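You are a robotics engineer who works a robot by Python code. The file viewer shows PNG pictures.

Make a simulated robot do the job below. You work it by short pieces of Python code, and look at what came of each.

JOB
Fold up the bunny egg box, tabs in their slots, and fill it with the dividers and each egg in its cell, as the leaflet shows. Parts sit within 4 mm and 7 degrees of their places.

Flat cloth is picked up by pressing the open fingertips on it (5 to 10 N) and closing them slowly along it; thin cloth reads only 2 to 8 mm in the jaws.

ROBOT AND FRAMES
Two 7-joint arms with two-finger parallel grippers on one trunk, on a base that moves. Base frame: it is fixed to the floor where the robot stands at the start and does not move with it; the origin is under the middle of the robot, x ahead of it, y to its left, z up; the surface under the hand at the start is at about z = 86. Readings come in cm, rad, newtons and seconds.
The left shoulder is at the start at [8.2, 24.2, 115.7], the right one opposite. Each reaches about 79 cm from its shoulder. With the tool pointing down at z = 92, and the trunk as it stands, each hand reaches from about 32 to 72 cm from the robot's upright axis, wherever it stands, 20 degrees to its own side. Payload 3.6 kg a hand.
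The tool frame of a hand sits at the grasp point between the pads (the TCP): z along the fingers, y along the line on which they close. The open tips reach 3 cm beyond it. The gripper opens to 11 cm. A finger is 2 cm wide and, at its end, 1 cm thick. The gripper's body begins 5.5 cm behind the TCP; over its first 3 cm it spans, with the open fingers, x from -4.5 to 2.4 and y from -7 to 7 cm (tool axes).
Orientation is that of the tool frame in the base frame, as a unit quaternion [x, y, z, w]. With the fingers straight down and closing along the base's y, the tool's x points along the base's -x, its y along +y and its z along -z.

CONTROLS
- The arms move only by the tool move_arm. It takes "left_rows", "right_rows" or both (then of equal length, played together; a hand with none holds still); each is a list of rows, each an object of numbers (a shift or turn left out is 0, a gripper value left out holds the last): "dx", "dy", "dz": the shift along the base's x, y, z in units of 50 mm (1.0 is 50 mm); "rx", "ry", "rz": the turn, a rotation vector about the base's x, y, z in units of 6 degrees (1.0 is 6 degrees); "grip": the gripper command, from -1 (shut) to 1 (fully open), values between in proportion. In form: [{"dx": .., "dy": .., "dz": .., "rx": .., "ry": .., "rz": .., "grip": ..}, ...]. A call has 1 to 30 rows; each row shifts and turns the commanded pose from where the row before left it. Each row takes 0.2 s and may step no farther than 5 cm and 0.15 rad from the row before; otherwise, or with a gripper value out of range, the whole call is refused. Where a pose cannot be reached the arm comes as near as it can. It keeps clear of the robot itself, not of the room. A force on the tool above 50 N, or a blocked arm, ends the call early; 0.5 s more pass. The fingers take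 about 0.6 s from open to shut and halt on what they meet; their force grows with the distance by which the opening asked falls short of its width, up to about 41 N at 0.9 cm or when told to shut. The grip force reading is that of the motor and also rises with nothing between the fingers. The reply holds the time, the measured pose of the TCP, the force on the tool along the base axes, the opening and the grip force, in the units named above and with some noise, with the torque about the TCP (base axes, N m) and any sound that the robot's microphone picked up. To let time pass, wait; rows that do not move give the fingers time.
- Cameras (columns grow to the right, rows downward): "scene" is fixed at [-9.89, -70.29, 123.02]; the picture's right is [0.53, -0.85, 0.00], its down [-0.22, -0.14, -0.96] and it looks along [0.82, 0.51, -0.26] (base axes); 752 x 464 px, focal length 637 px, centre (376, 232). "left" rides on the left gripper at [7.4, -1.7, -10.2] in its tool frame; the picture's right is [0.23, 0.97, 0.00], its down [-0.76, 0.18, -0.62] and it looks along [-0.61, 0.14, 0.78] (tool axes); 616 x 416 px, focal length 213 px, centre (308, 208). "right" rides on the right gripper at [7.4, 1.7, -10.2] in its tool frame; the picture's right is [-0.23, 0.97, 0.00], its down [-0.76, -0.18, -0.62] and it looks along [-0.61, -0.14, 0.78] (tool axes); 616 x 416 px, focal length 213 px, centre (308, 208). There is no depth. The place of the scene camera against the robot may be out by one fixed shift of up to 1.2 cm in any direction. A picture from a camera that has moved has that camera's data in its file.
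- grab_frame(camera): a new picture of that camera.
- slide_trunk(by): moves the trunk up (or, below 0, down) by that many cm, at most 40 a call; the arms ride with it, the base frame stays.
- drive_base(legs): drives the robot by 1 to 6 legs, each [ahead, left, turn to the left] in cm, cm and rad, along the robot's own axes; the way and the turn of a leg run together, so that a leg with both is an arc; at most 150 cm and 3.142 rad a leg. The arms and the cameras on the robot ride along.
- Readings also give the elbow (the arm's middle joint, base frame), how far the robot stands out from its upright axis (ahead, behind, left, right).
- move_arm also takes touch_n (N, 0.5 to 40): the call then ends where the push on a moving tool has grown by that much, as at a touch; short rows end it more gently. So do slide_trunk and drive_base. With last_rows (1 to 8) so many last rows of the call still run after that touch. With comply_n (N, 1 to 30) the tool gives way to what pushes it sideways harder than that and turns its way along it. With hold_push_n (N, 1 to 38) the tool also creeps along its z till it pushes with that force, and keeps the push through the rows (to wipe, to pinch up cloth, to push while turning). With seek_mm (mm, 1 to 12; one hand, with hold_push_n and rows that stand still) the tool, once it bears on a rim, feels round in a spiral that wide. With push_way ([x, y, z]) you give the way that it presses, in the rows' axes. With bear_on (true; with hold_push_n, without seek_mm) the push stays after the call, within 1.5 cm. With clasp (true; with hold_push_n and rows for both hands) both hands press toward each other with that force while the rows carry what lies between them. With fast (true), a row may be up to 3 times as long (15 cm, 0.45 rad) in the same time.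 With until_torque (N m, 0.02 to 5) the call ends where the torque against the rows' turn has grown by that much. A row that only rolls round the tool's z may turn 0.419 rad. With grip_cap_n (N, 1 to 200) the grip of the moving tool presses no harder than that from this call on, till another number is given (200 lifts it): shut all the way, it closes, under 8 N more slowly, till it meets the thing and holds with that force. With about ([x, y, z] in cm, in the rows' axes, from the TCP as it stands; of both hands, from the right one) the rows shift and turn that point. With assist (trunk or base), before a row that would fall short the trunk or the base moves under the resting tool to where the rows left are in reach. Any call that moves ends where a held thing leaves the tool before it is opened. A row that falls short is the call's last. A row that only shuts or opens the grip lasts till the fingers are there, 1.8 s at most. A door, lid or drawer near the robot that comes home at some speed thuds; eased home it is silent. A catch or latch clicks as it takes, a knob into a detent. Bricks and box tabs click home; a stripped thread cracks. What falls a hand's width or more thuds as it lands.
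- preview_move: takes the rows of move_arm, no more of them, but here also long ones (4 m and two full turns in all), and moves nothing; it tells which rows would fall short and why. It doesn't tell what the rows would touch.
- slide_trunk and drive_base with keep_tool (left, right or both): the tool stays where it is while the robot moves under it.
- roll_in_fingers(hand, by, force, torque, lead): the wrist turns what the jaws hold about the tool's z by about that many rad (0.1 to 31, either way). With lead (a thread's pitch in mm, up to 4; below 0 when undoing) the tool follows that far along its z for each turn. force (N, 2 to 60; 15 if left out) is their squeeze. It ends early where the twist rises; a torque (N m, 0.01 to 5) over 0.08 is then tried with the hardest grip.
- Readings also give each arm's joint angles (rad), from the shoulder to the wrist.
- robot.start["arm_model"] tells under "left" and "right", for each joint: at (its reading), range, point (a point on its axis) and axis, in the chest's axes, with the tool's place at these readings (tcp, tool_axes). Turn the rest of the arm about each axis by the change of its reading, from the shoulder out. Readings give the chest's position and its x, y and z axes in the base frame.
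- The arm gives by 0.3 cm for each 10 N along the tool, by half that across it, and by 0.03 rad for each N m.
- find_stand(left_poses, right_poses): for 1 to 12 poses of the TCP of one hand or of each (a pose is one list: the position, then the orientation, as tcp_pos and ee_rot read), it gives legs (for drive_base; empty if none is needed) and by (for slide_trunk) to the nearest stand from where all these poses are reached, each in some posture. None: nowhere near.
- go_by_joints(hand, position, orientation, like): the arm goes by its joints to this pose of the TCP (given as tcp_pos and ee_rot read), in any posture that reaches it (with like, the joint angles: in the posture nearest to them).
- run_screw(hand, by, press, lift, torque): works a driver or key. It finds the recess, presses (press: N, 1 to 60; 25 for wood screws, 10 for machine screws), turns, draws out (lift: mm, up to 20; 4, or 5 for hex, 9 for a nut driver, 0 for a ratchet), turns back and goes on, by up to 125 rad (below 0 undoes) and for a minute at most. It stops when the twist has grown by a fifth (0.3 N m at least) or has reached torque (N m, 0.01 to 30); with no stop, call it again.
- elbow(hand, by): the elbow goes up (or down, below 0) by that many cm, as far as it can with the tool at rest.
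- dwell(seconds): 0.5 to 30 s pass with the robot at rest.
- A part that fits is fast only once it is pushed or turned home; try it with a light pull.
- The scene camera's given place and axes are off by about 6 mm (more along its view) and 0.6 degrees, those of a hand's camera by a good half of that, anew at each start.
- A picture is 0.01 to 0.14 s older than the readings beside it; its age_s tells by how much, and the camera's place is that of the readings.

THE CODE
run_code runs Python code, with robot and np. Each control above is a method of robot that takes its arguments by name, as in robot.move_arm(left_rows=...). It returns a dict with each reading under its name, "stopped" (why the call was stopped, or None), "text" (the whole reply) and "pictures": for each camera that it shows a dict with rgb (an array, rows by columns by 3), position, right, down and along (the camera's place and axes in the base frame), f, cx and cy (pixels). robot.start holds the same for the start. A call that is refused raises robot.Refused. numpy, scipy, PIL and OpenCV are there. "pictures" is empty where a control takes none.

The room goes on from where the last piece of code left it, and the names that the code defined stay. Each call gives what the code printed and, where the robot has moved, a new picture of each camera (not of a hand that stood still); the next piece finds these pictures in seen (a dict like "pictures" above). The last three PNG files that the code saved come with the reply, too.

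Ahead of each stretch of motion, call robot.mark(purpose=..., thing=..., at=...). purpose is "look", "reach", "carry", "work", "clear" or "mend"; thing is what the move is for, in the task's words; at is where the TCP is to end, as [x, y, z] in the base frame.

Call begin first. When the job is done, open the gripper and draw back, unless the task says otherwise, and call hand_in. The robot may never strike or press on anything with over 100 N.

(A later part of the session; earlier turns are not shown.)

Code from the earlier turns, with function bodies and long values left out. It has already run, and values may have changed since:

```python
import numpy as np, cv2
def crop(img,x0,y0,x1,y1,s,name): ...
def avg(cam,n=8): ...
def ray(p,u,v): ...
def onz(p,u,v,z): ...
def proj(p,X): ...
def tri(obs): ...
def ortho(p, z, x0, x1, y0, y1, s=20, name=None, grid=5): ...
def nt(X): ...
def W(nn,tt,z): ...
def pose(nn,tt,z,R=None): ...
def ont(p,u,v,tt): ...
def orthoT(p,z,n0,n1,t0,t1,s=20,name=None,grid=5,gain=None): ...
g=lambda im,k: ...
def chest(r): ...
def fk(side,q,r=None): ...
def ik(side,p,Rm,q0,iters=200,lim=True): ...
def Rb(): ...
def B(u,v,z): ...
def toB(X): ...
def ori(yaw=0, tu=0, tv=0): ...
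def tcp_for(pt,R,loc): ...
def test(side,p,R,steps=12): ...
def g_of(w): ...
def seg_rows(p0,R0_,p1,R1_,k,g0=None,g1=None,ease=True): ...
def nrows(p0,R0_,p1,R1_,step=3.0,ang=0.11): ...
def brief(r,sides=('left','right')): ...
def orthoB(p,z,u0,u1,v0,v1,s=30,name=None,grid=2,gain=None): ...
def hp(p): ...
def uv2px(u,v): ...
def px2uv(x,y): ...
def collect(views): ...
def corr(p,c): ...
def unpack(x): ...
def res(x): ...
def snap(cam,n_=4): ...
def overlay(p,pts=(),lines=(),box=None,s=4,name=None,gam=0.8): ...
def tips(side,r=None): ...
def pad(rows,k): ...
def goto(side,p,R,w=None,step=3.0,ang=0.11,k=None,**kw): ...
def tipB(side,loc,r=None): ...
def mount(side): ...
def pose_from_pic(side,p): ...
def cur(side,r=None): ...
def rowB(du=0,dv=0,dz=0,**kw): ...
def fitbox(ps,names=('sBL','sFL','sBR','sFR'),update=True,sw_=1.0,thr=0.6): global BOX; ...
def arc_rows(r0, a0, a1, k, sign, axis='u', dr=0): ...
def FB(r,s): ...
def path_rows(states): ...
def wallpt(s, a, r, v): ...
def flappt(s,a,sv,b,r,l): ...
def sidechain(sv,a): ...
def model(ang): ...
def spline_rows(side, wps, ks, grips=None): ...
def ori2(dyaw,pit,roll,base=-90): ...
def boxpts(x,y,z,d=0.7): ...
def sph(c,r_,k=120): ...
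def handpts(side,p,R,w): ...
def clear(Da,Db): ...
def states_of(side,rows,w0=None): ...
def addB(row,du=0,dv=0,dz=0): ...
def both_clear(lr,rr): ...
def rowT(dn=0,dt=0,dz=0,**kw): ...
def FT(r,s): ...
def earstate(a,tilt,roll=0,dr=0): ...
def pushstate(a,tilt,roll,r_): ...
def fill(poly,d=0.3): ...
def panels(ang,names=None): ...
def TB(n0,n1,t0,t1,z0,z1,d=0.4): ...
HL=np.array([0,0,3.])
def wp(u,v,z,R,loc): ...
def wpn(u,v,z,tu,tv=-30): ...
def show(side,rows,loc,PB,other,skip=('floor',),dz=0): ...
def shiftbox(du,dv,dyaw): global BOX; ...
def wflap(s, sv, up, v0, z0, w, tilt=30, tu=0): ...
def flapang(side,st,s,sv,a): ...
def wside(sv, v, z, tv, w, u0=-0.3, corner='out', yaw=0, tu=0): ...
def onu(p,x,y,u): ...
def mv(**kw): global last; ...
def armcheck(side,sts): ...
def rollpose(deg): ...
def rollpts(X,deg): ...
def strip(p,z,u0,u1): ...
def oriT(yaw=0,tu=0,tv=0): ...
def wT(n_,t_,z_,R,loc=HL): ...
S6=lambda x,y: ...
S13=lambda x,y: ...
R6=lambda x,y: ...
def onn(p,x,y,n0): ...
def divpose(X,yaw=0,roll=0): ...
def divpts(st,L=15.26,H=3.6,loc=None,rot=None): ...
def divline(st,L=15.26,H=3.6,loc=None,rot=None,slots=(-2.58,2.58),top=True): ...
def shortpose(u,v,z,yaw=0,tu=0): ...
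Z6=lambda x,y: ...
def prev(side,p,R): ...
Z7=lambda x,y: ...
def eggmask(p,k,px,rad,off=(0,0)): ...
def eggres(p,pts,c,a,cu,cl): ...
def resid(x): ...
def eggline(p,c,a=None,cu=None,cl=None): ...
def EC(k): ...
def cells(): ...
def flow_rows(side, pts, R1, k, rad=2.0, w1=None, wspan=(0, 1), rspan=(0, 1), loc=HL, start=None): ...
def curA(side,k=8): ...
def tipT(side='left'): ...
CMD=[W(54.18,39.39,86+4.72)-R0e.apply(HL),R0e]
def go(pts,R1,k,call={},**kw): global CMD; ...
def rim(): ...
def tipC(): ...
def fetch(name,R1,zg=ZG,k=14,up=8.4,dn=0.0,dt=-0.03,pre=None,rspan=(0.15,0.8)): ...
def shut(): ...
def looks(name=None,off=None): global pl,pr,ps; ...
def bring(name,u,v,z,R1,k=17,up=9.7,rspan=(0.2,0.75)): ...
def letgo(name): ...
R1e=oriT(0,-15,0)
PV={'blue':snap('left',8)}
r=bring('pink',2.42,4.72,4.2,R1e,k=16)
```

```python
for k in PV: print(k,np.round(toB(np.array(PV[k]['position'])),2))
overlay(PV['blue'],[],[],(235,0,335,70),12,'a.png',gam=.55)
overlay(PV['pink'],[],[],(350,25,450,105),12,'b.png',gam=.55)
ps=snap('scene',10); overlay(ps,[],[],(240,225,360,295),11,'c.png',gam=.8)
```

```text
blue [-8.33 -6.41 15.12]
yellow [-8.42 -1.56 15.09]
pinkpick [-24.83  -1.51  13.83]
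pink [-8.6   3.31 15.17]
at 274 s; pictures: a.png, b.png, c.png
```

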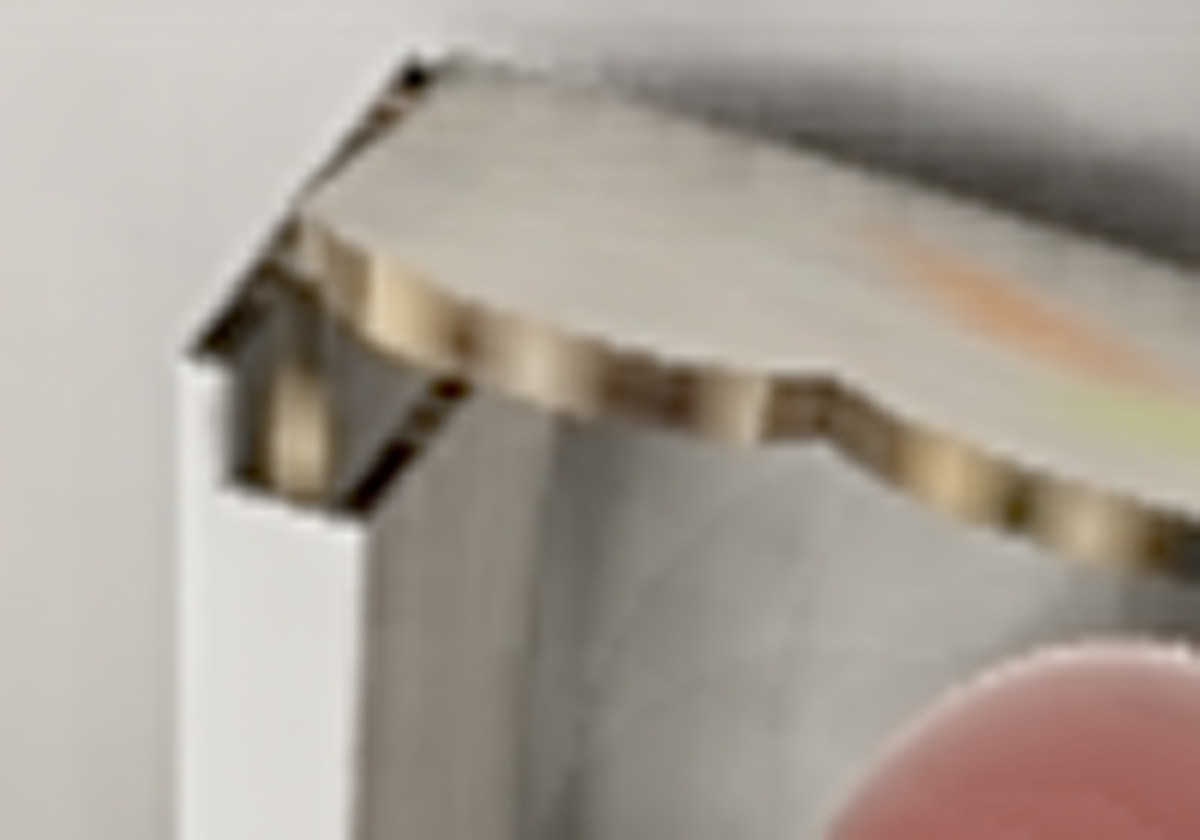

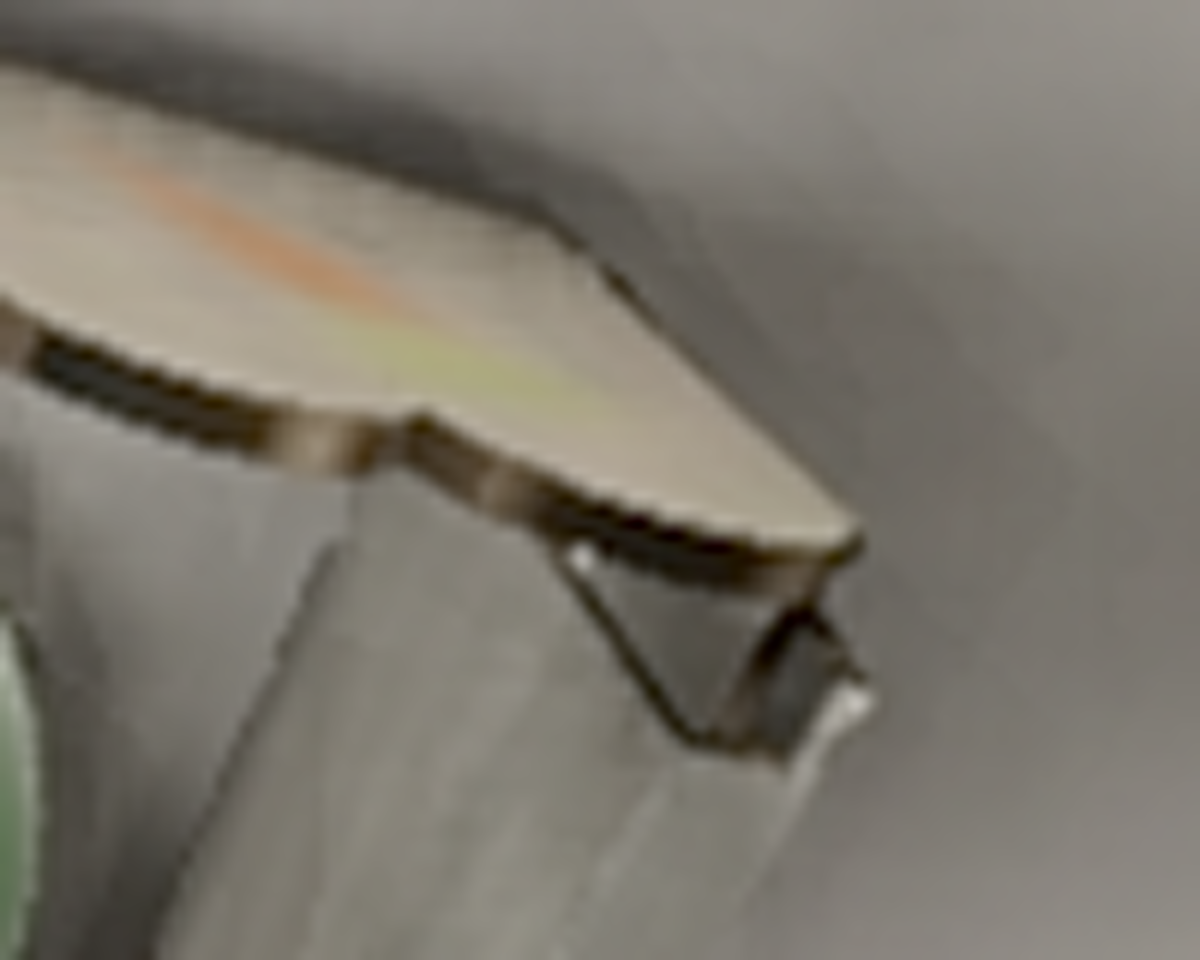

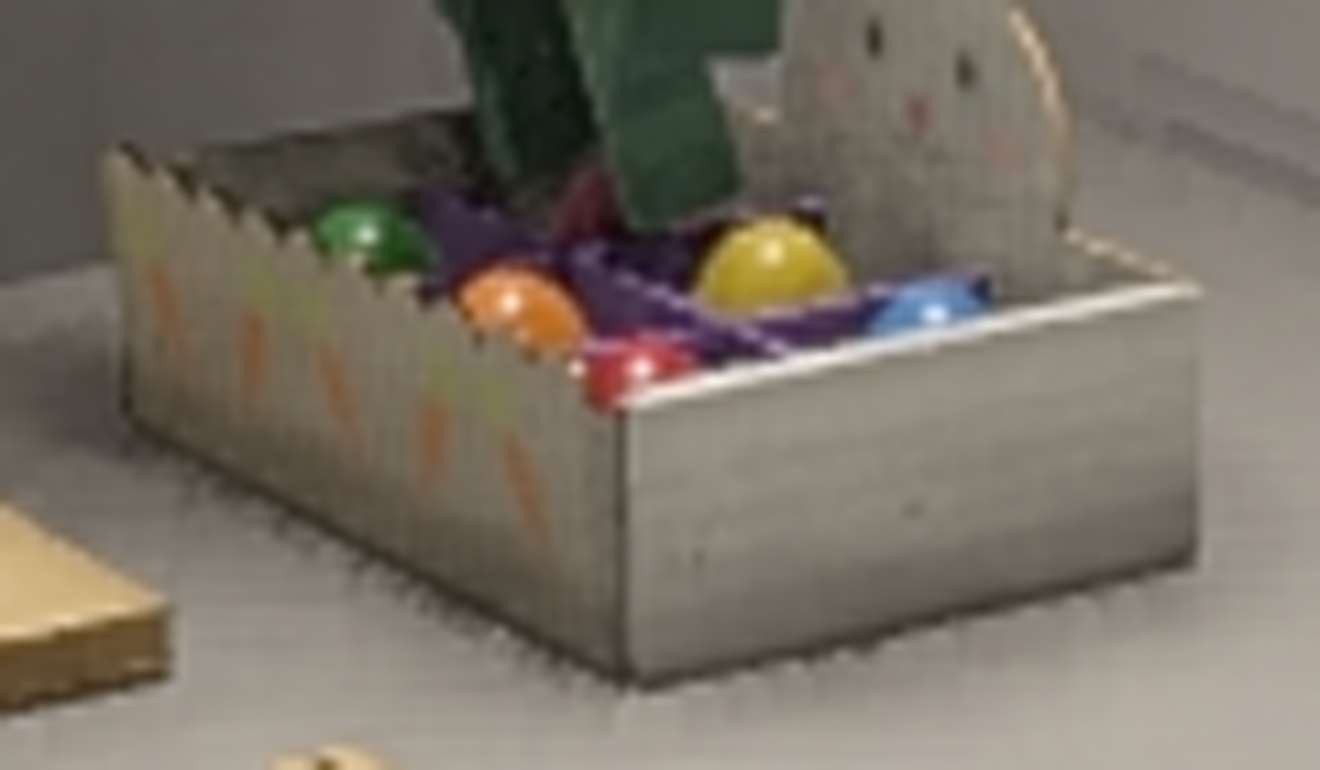

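```python
def ptB(p,x0,y0,s,x,y,z): return np.round(toB(onz(p,x0+x/s,y0+y/s,86+z)),2)
p=PV['blue']
for nm,x,y,z in(('side bot',410,58,0.05),('side top',185,352,4.85),('front bot',445,62,0.05),('front top',300,207,4.85),('front top z4.6',300,207,4.6),('cusp',830,372,4.85),('cusp inner',815,442,4.85),('inner top',368,515,4.85)): print(nm,ptB(p,235,0,12,x,y,z))
p=PV['pink']
for nm,x,y,z in(('front bot',540,218,0.05),('front top',862,528,4.85),('side top',872,690,4.85),('cusp',418,410,4.85),('inner top',690,745,4.85)): print(nm,ptB(p,350,25,12,x,y,z))
# scene: far (left) edge of the front wall against true vertical
from scipy.ndimage import map_coordinates
def vline(u,v,lean): return [B(u,v,0),B(u-5*np.tan(np.radians(lean)),v,5)]
for L in(0,4,6,8):
    a,b=proj(ps,np.array(vline(-5.3,8.4,L))); print(L,np.round(b-a,2),np.round((b-a)[0]/(b-a)[1],3))
a,b=proj(ps,np.array(vline(-5.3,-8.5,0))); print('near vertical',np.round((b-a)[0]/(b-a)[1],3))
g=ps['rgbf'].astype(float); 
for y in range(238,262,2): print(y,np.round(g[y,246:257,0]).astype(int), np.round(g[y,246:257,0]-g[y,246:257,2]).astype(int))
```

```text
side bot [-5.16 -8.58  0.05]
side top [-5.3  -8.54  4.85]
front bot [-5.18 -8.43  0.05]
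front top [-5.75 -8.2   4.85]
front top z4.6 [-5.69 -8.24  4.6 ]
cusp [-5.74 -6.52  4.85]
cusp inner [-5.55 -6.53  4.85]
inner top [-5.01 -7.94  4.85]
front bot [-5.41  8.26  0.05]
front top [-5.87  8.25  4.85]
side top [-5.42  8.61  4.85]
cusp [-5.84  6.58  4.85]
inner top [-5.09  8.09  4.85]
0 [ -1.32 -25.25] 0.052
4 [ -2.99 -24.95] 0.12
6 [ -3.84 -24.79] 0.155
8 [ -4.69 -24.64] 0.19
near vertical 0.032
238 [63 63 62 65 74 43 57 69 69 70 71] [ 9 10 11 14 17 17 14 13 14 14 15]
240 [ 63  64  64  82 100 108  81  58  90  59  41] [ 9 10 14 22 28 30 27 25 25 23 20]
242 [ 64  63  63  75  90 102  97  99  97 104  77] [ 9 10 14 22 29 33 34 33 31 29 26]
244 [ 64  64  64  68  86  97  96  97  97 102  99] [ 9 10 12 19 28 36 39 39 36 33 31]
246 [64 63 64 64 84 94 98 96 96 97 96] [ 9  9 11 16 26 35 41 41 37 32 30]
248 [62 61 62 63 75 87 97 98 97 97 99] [10 10 11 16 22 30 37 43 41 36 31]
250 [100 101 106 106  94  86  95  97  94 101 100] [13 13 14 16 20 26 35 45 51 46 37]
252 [ 99 100 100 102 100  83  88  98  97  96  98] [14 14 15 16 19 24 31 41 52 52 41]
254 [90 83 84 87 92 78 83 93 93 92 95] [14 14 14 15 18 23 27 32 41 47 44]
256 [70 74 74 73 85 64 80 85 75 90 89] [13 13 13 13 16 20 24 27 31 38 41]
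258 [62 60 60 57 67 45 66 76 76 80 82] [12 12 11 12 13 17 22 25 27 30 33]
260 [59 58 56 55 56 44 58 63 66 68 66] [11 11 10 10 11 14 19 22 23 24 26]
at 274 s; pictures: none, as the robot has not moved
```

```python
X=tipC(); end=W(63.0,34.0,86+18)
robot.mark(purpose='clear',thing='bunny egg box',at=list(map(float,end-R1e.apply(HL))))
pts=[np.r_[X[:2],86+9.5],end]
rows,st=flow_rows('left',pts,R1e,10,rad=3,start=tuple(CMD)); print(robot.preview_move(left_rows=rows)['text'])
r=go(pts,R1e,10,rad=3,w1=8,wspan=(0.4,1),call=dict(grip_cap_n=200)); brief(r)
pl=snap('left',8); pr=snap('right',8); ps=snap('scene',8)
overlay(pl,[],[],(200,60,440,260),5,'a.png',gam=.7)
overlay(pr,[],[],(400,0,616,190),5,'b.png')
overlay(ps,[],[],(130,170,380,340),5,'c.png')
```

```text
every row is in reach
   read-cmd [-0.01 -0.09  0.02] rot [-0.09 -0.17 -0.1 ]
t 276.4 stopped: None
  left tcpB [-11.13   5.74  20.92] z_ax [ 0.262 -0.001 -0.965] F [ 0.7 -0.7  0.8] M [0.03 0.01 0.01] w 7.97 gf 0.1 q [ 1.7   0.52 -1.19  2.11  2.33 -2.35  2.23] elb [ 50.7  60.7 115.7]
  right tcpB [-13.47 -24.2   19.01] z_ax [ 0.002  0.175 -0.985] F [ 0.6 -0.2  0.1] M [-0.02  0.    0.  ] w 4.01 gf 0.1 q [ 2.24  1.05 -1.82  2.35 -1.73  1.64 -1.77] elb [ 53.  -27.5 123.6]
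  > left joints allow a turn about the tool's z of: [5.585, -1.92]
  > stops so far: 1, the hardest at 69 N
at 276 s; pictures: scene, left, a.png, b.png, c.png
```

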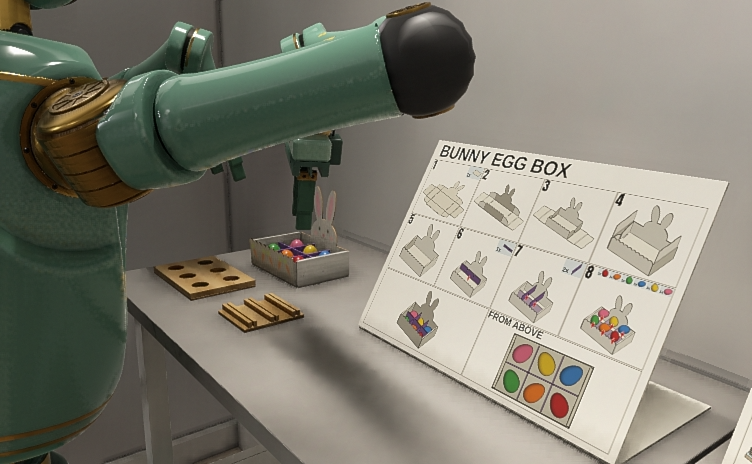

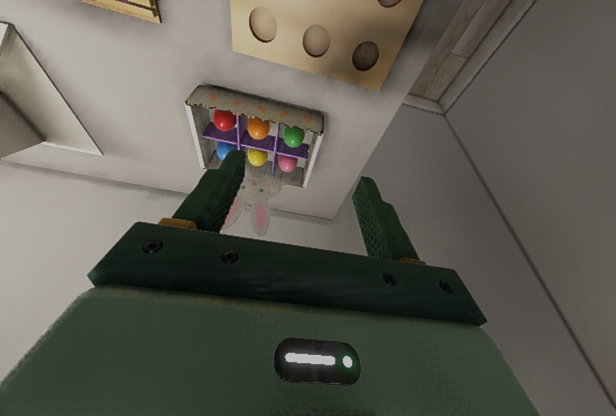

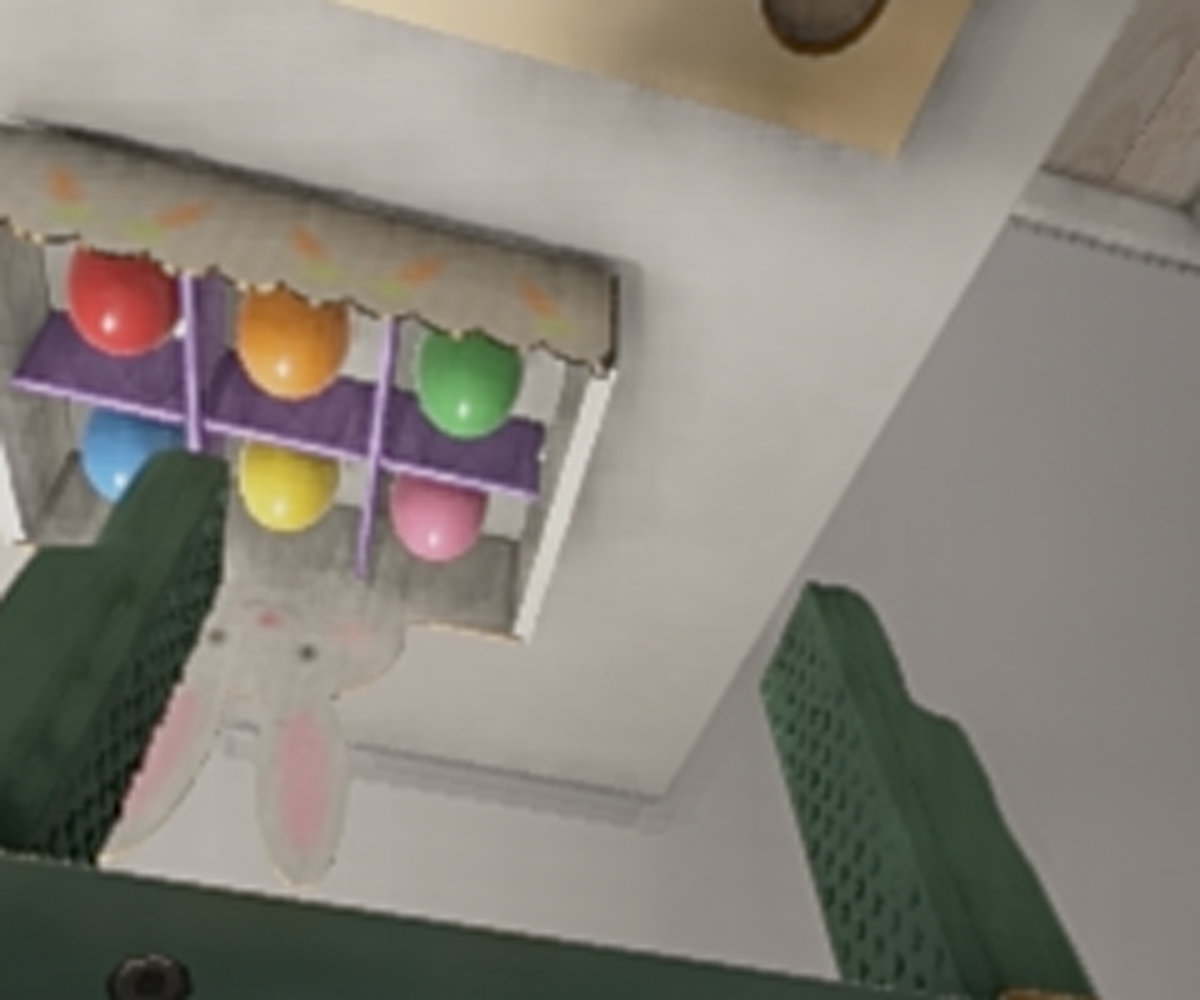

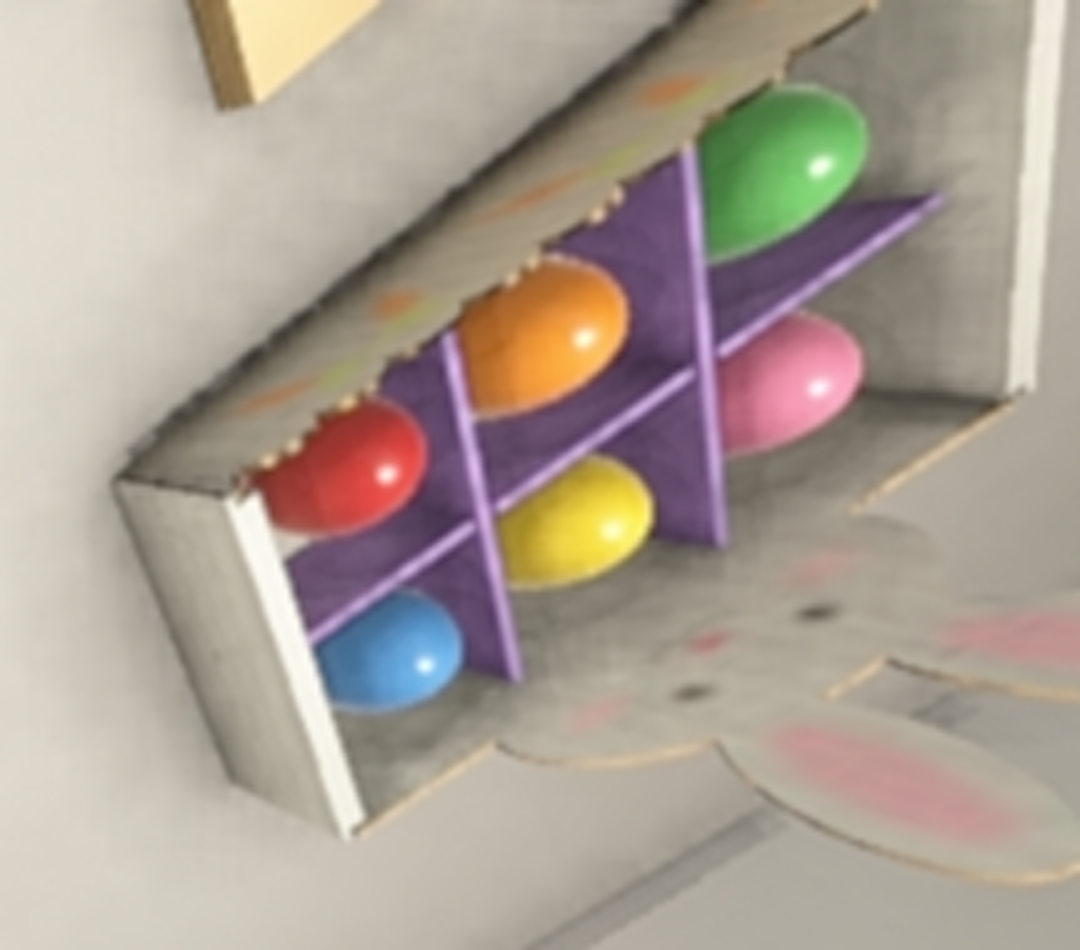

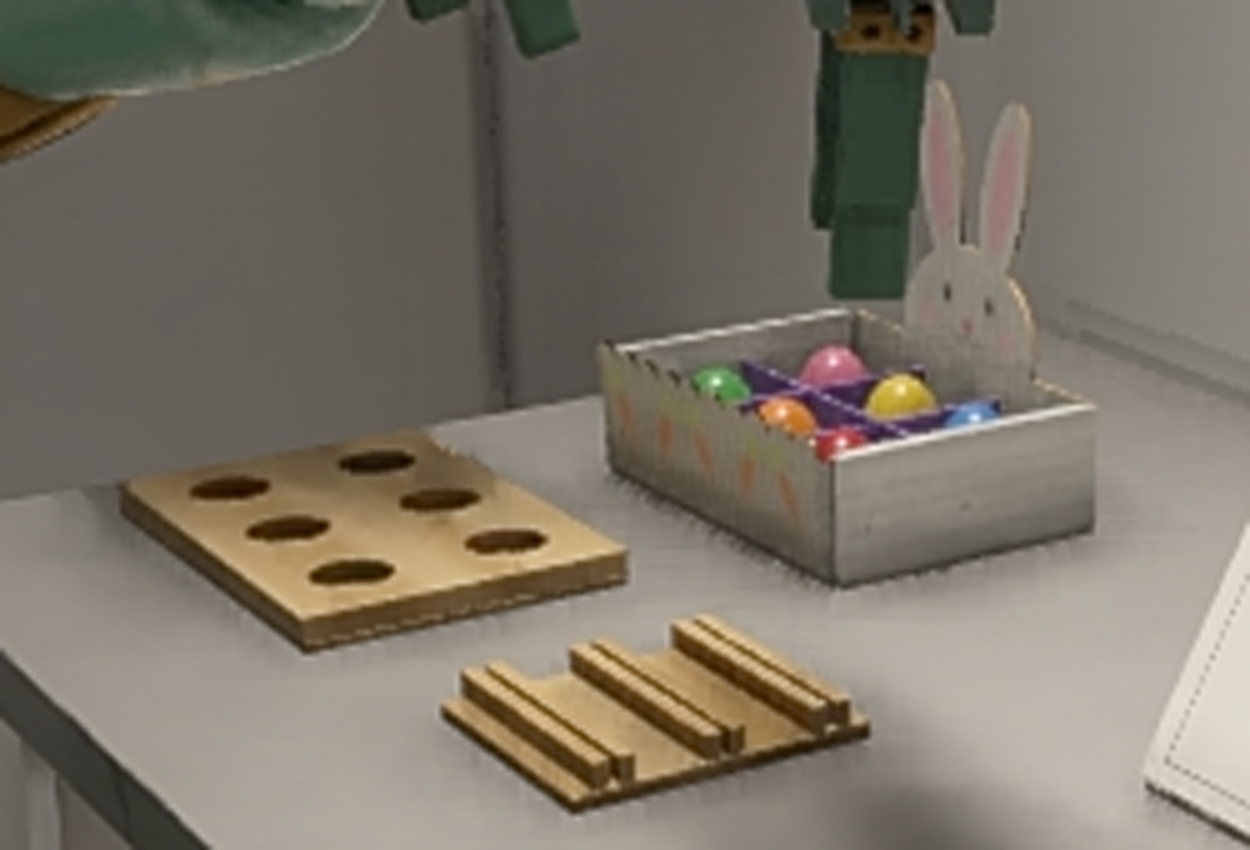

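```python
pr0=pr
r=robot.dwell(seconds=2); print(r['stopped'],[l for l in r['text'].split('\n') if 'sound' in l or 'hear' in l])
pl=snap('left',8); pr=snap('right',8)
d=np.abs(pr['rgbf'][0:190,400:616].astype(float)-pr0['rgbf'][0:190,400:616]).mean(2); print('change',d.mean(),np.percentile(d,99.5))
orthoB(pl,3.75,-8,8,-10,10,45,'a.png',grid=1,gain=(20,200))
orthoB(pl,4.85,-8,8,-10,10,45,'b.png',grid=1,gain=(20,200))
```

```text
None []
change 2.446781595191683 24.450208333333343
at 278 s; pictures: scene, a.png, b.png
```

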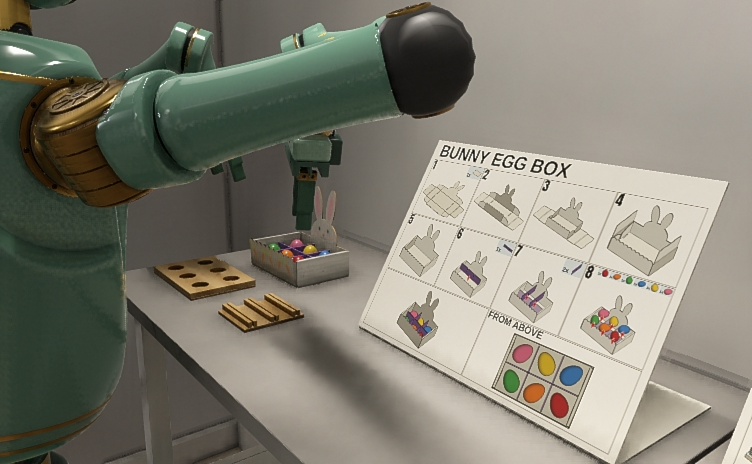

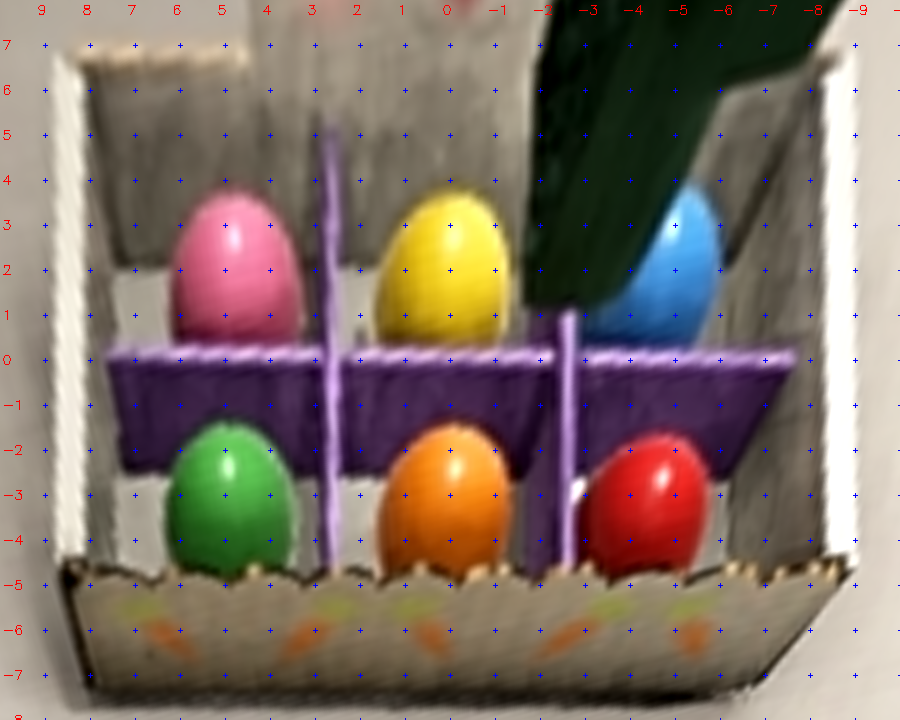

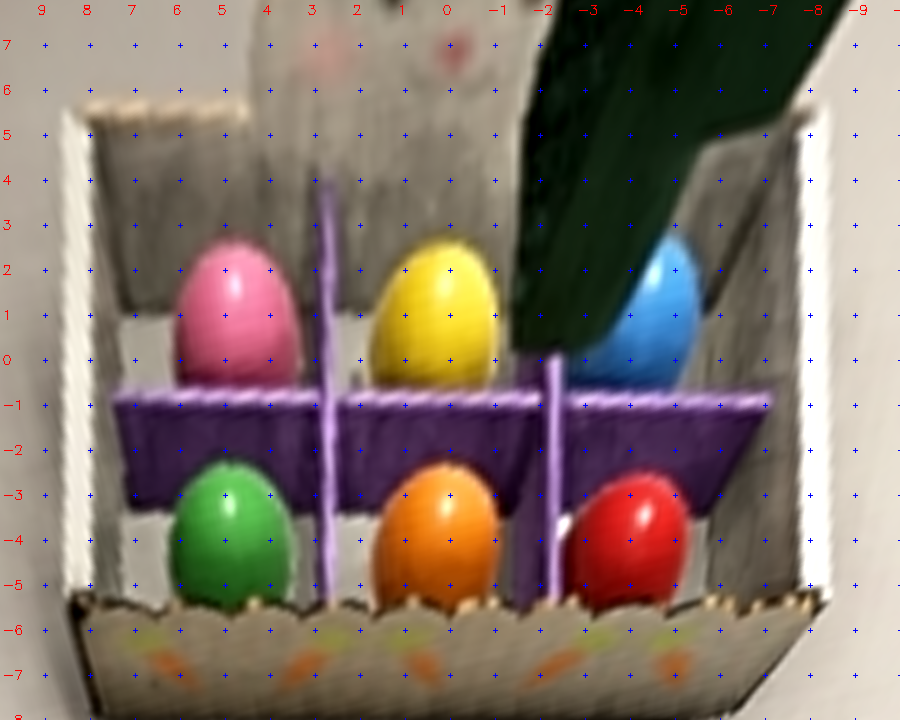

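Request:
hand_in()

```text
Handed in.
```

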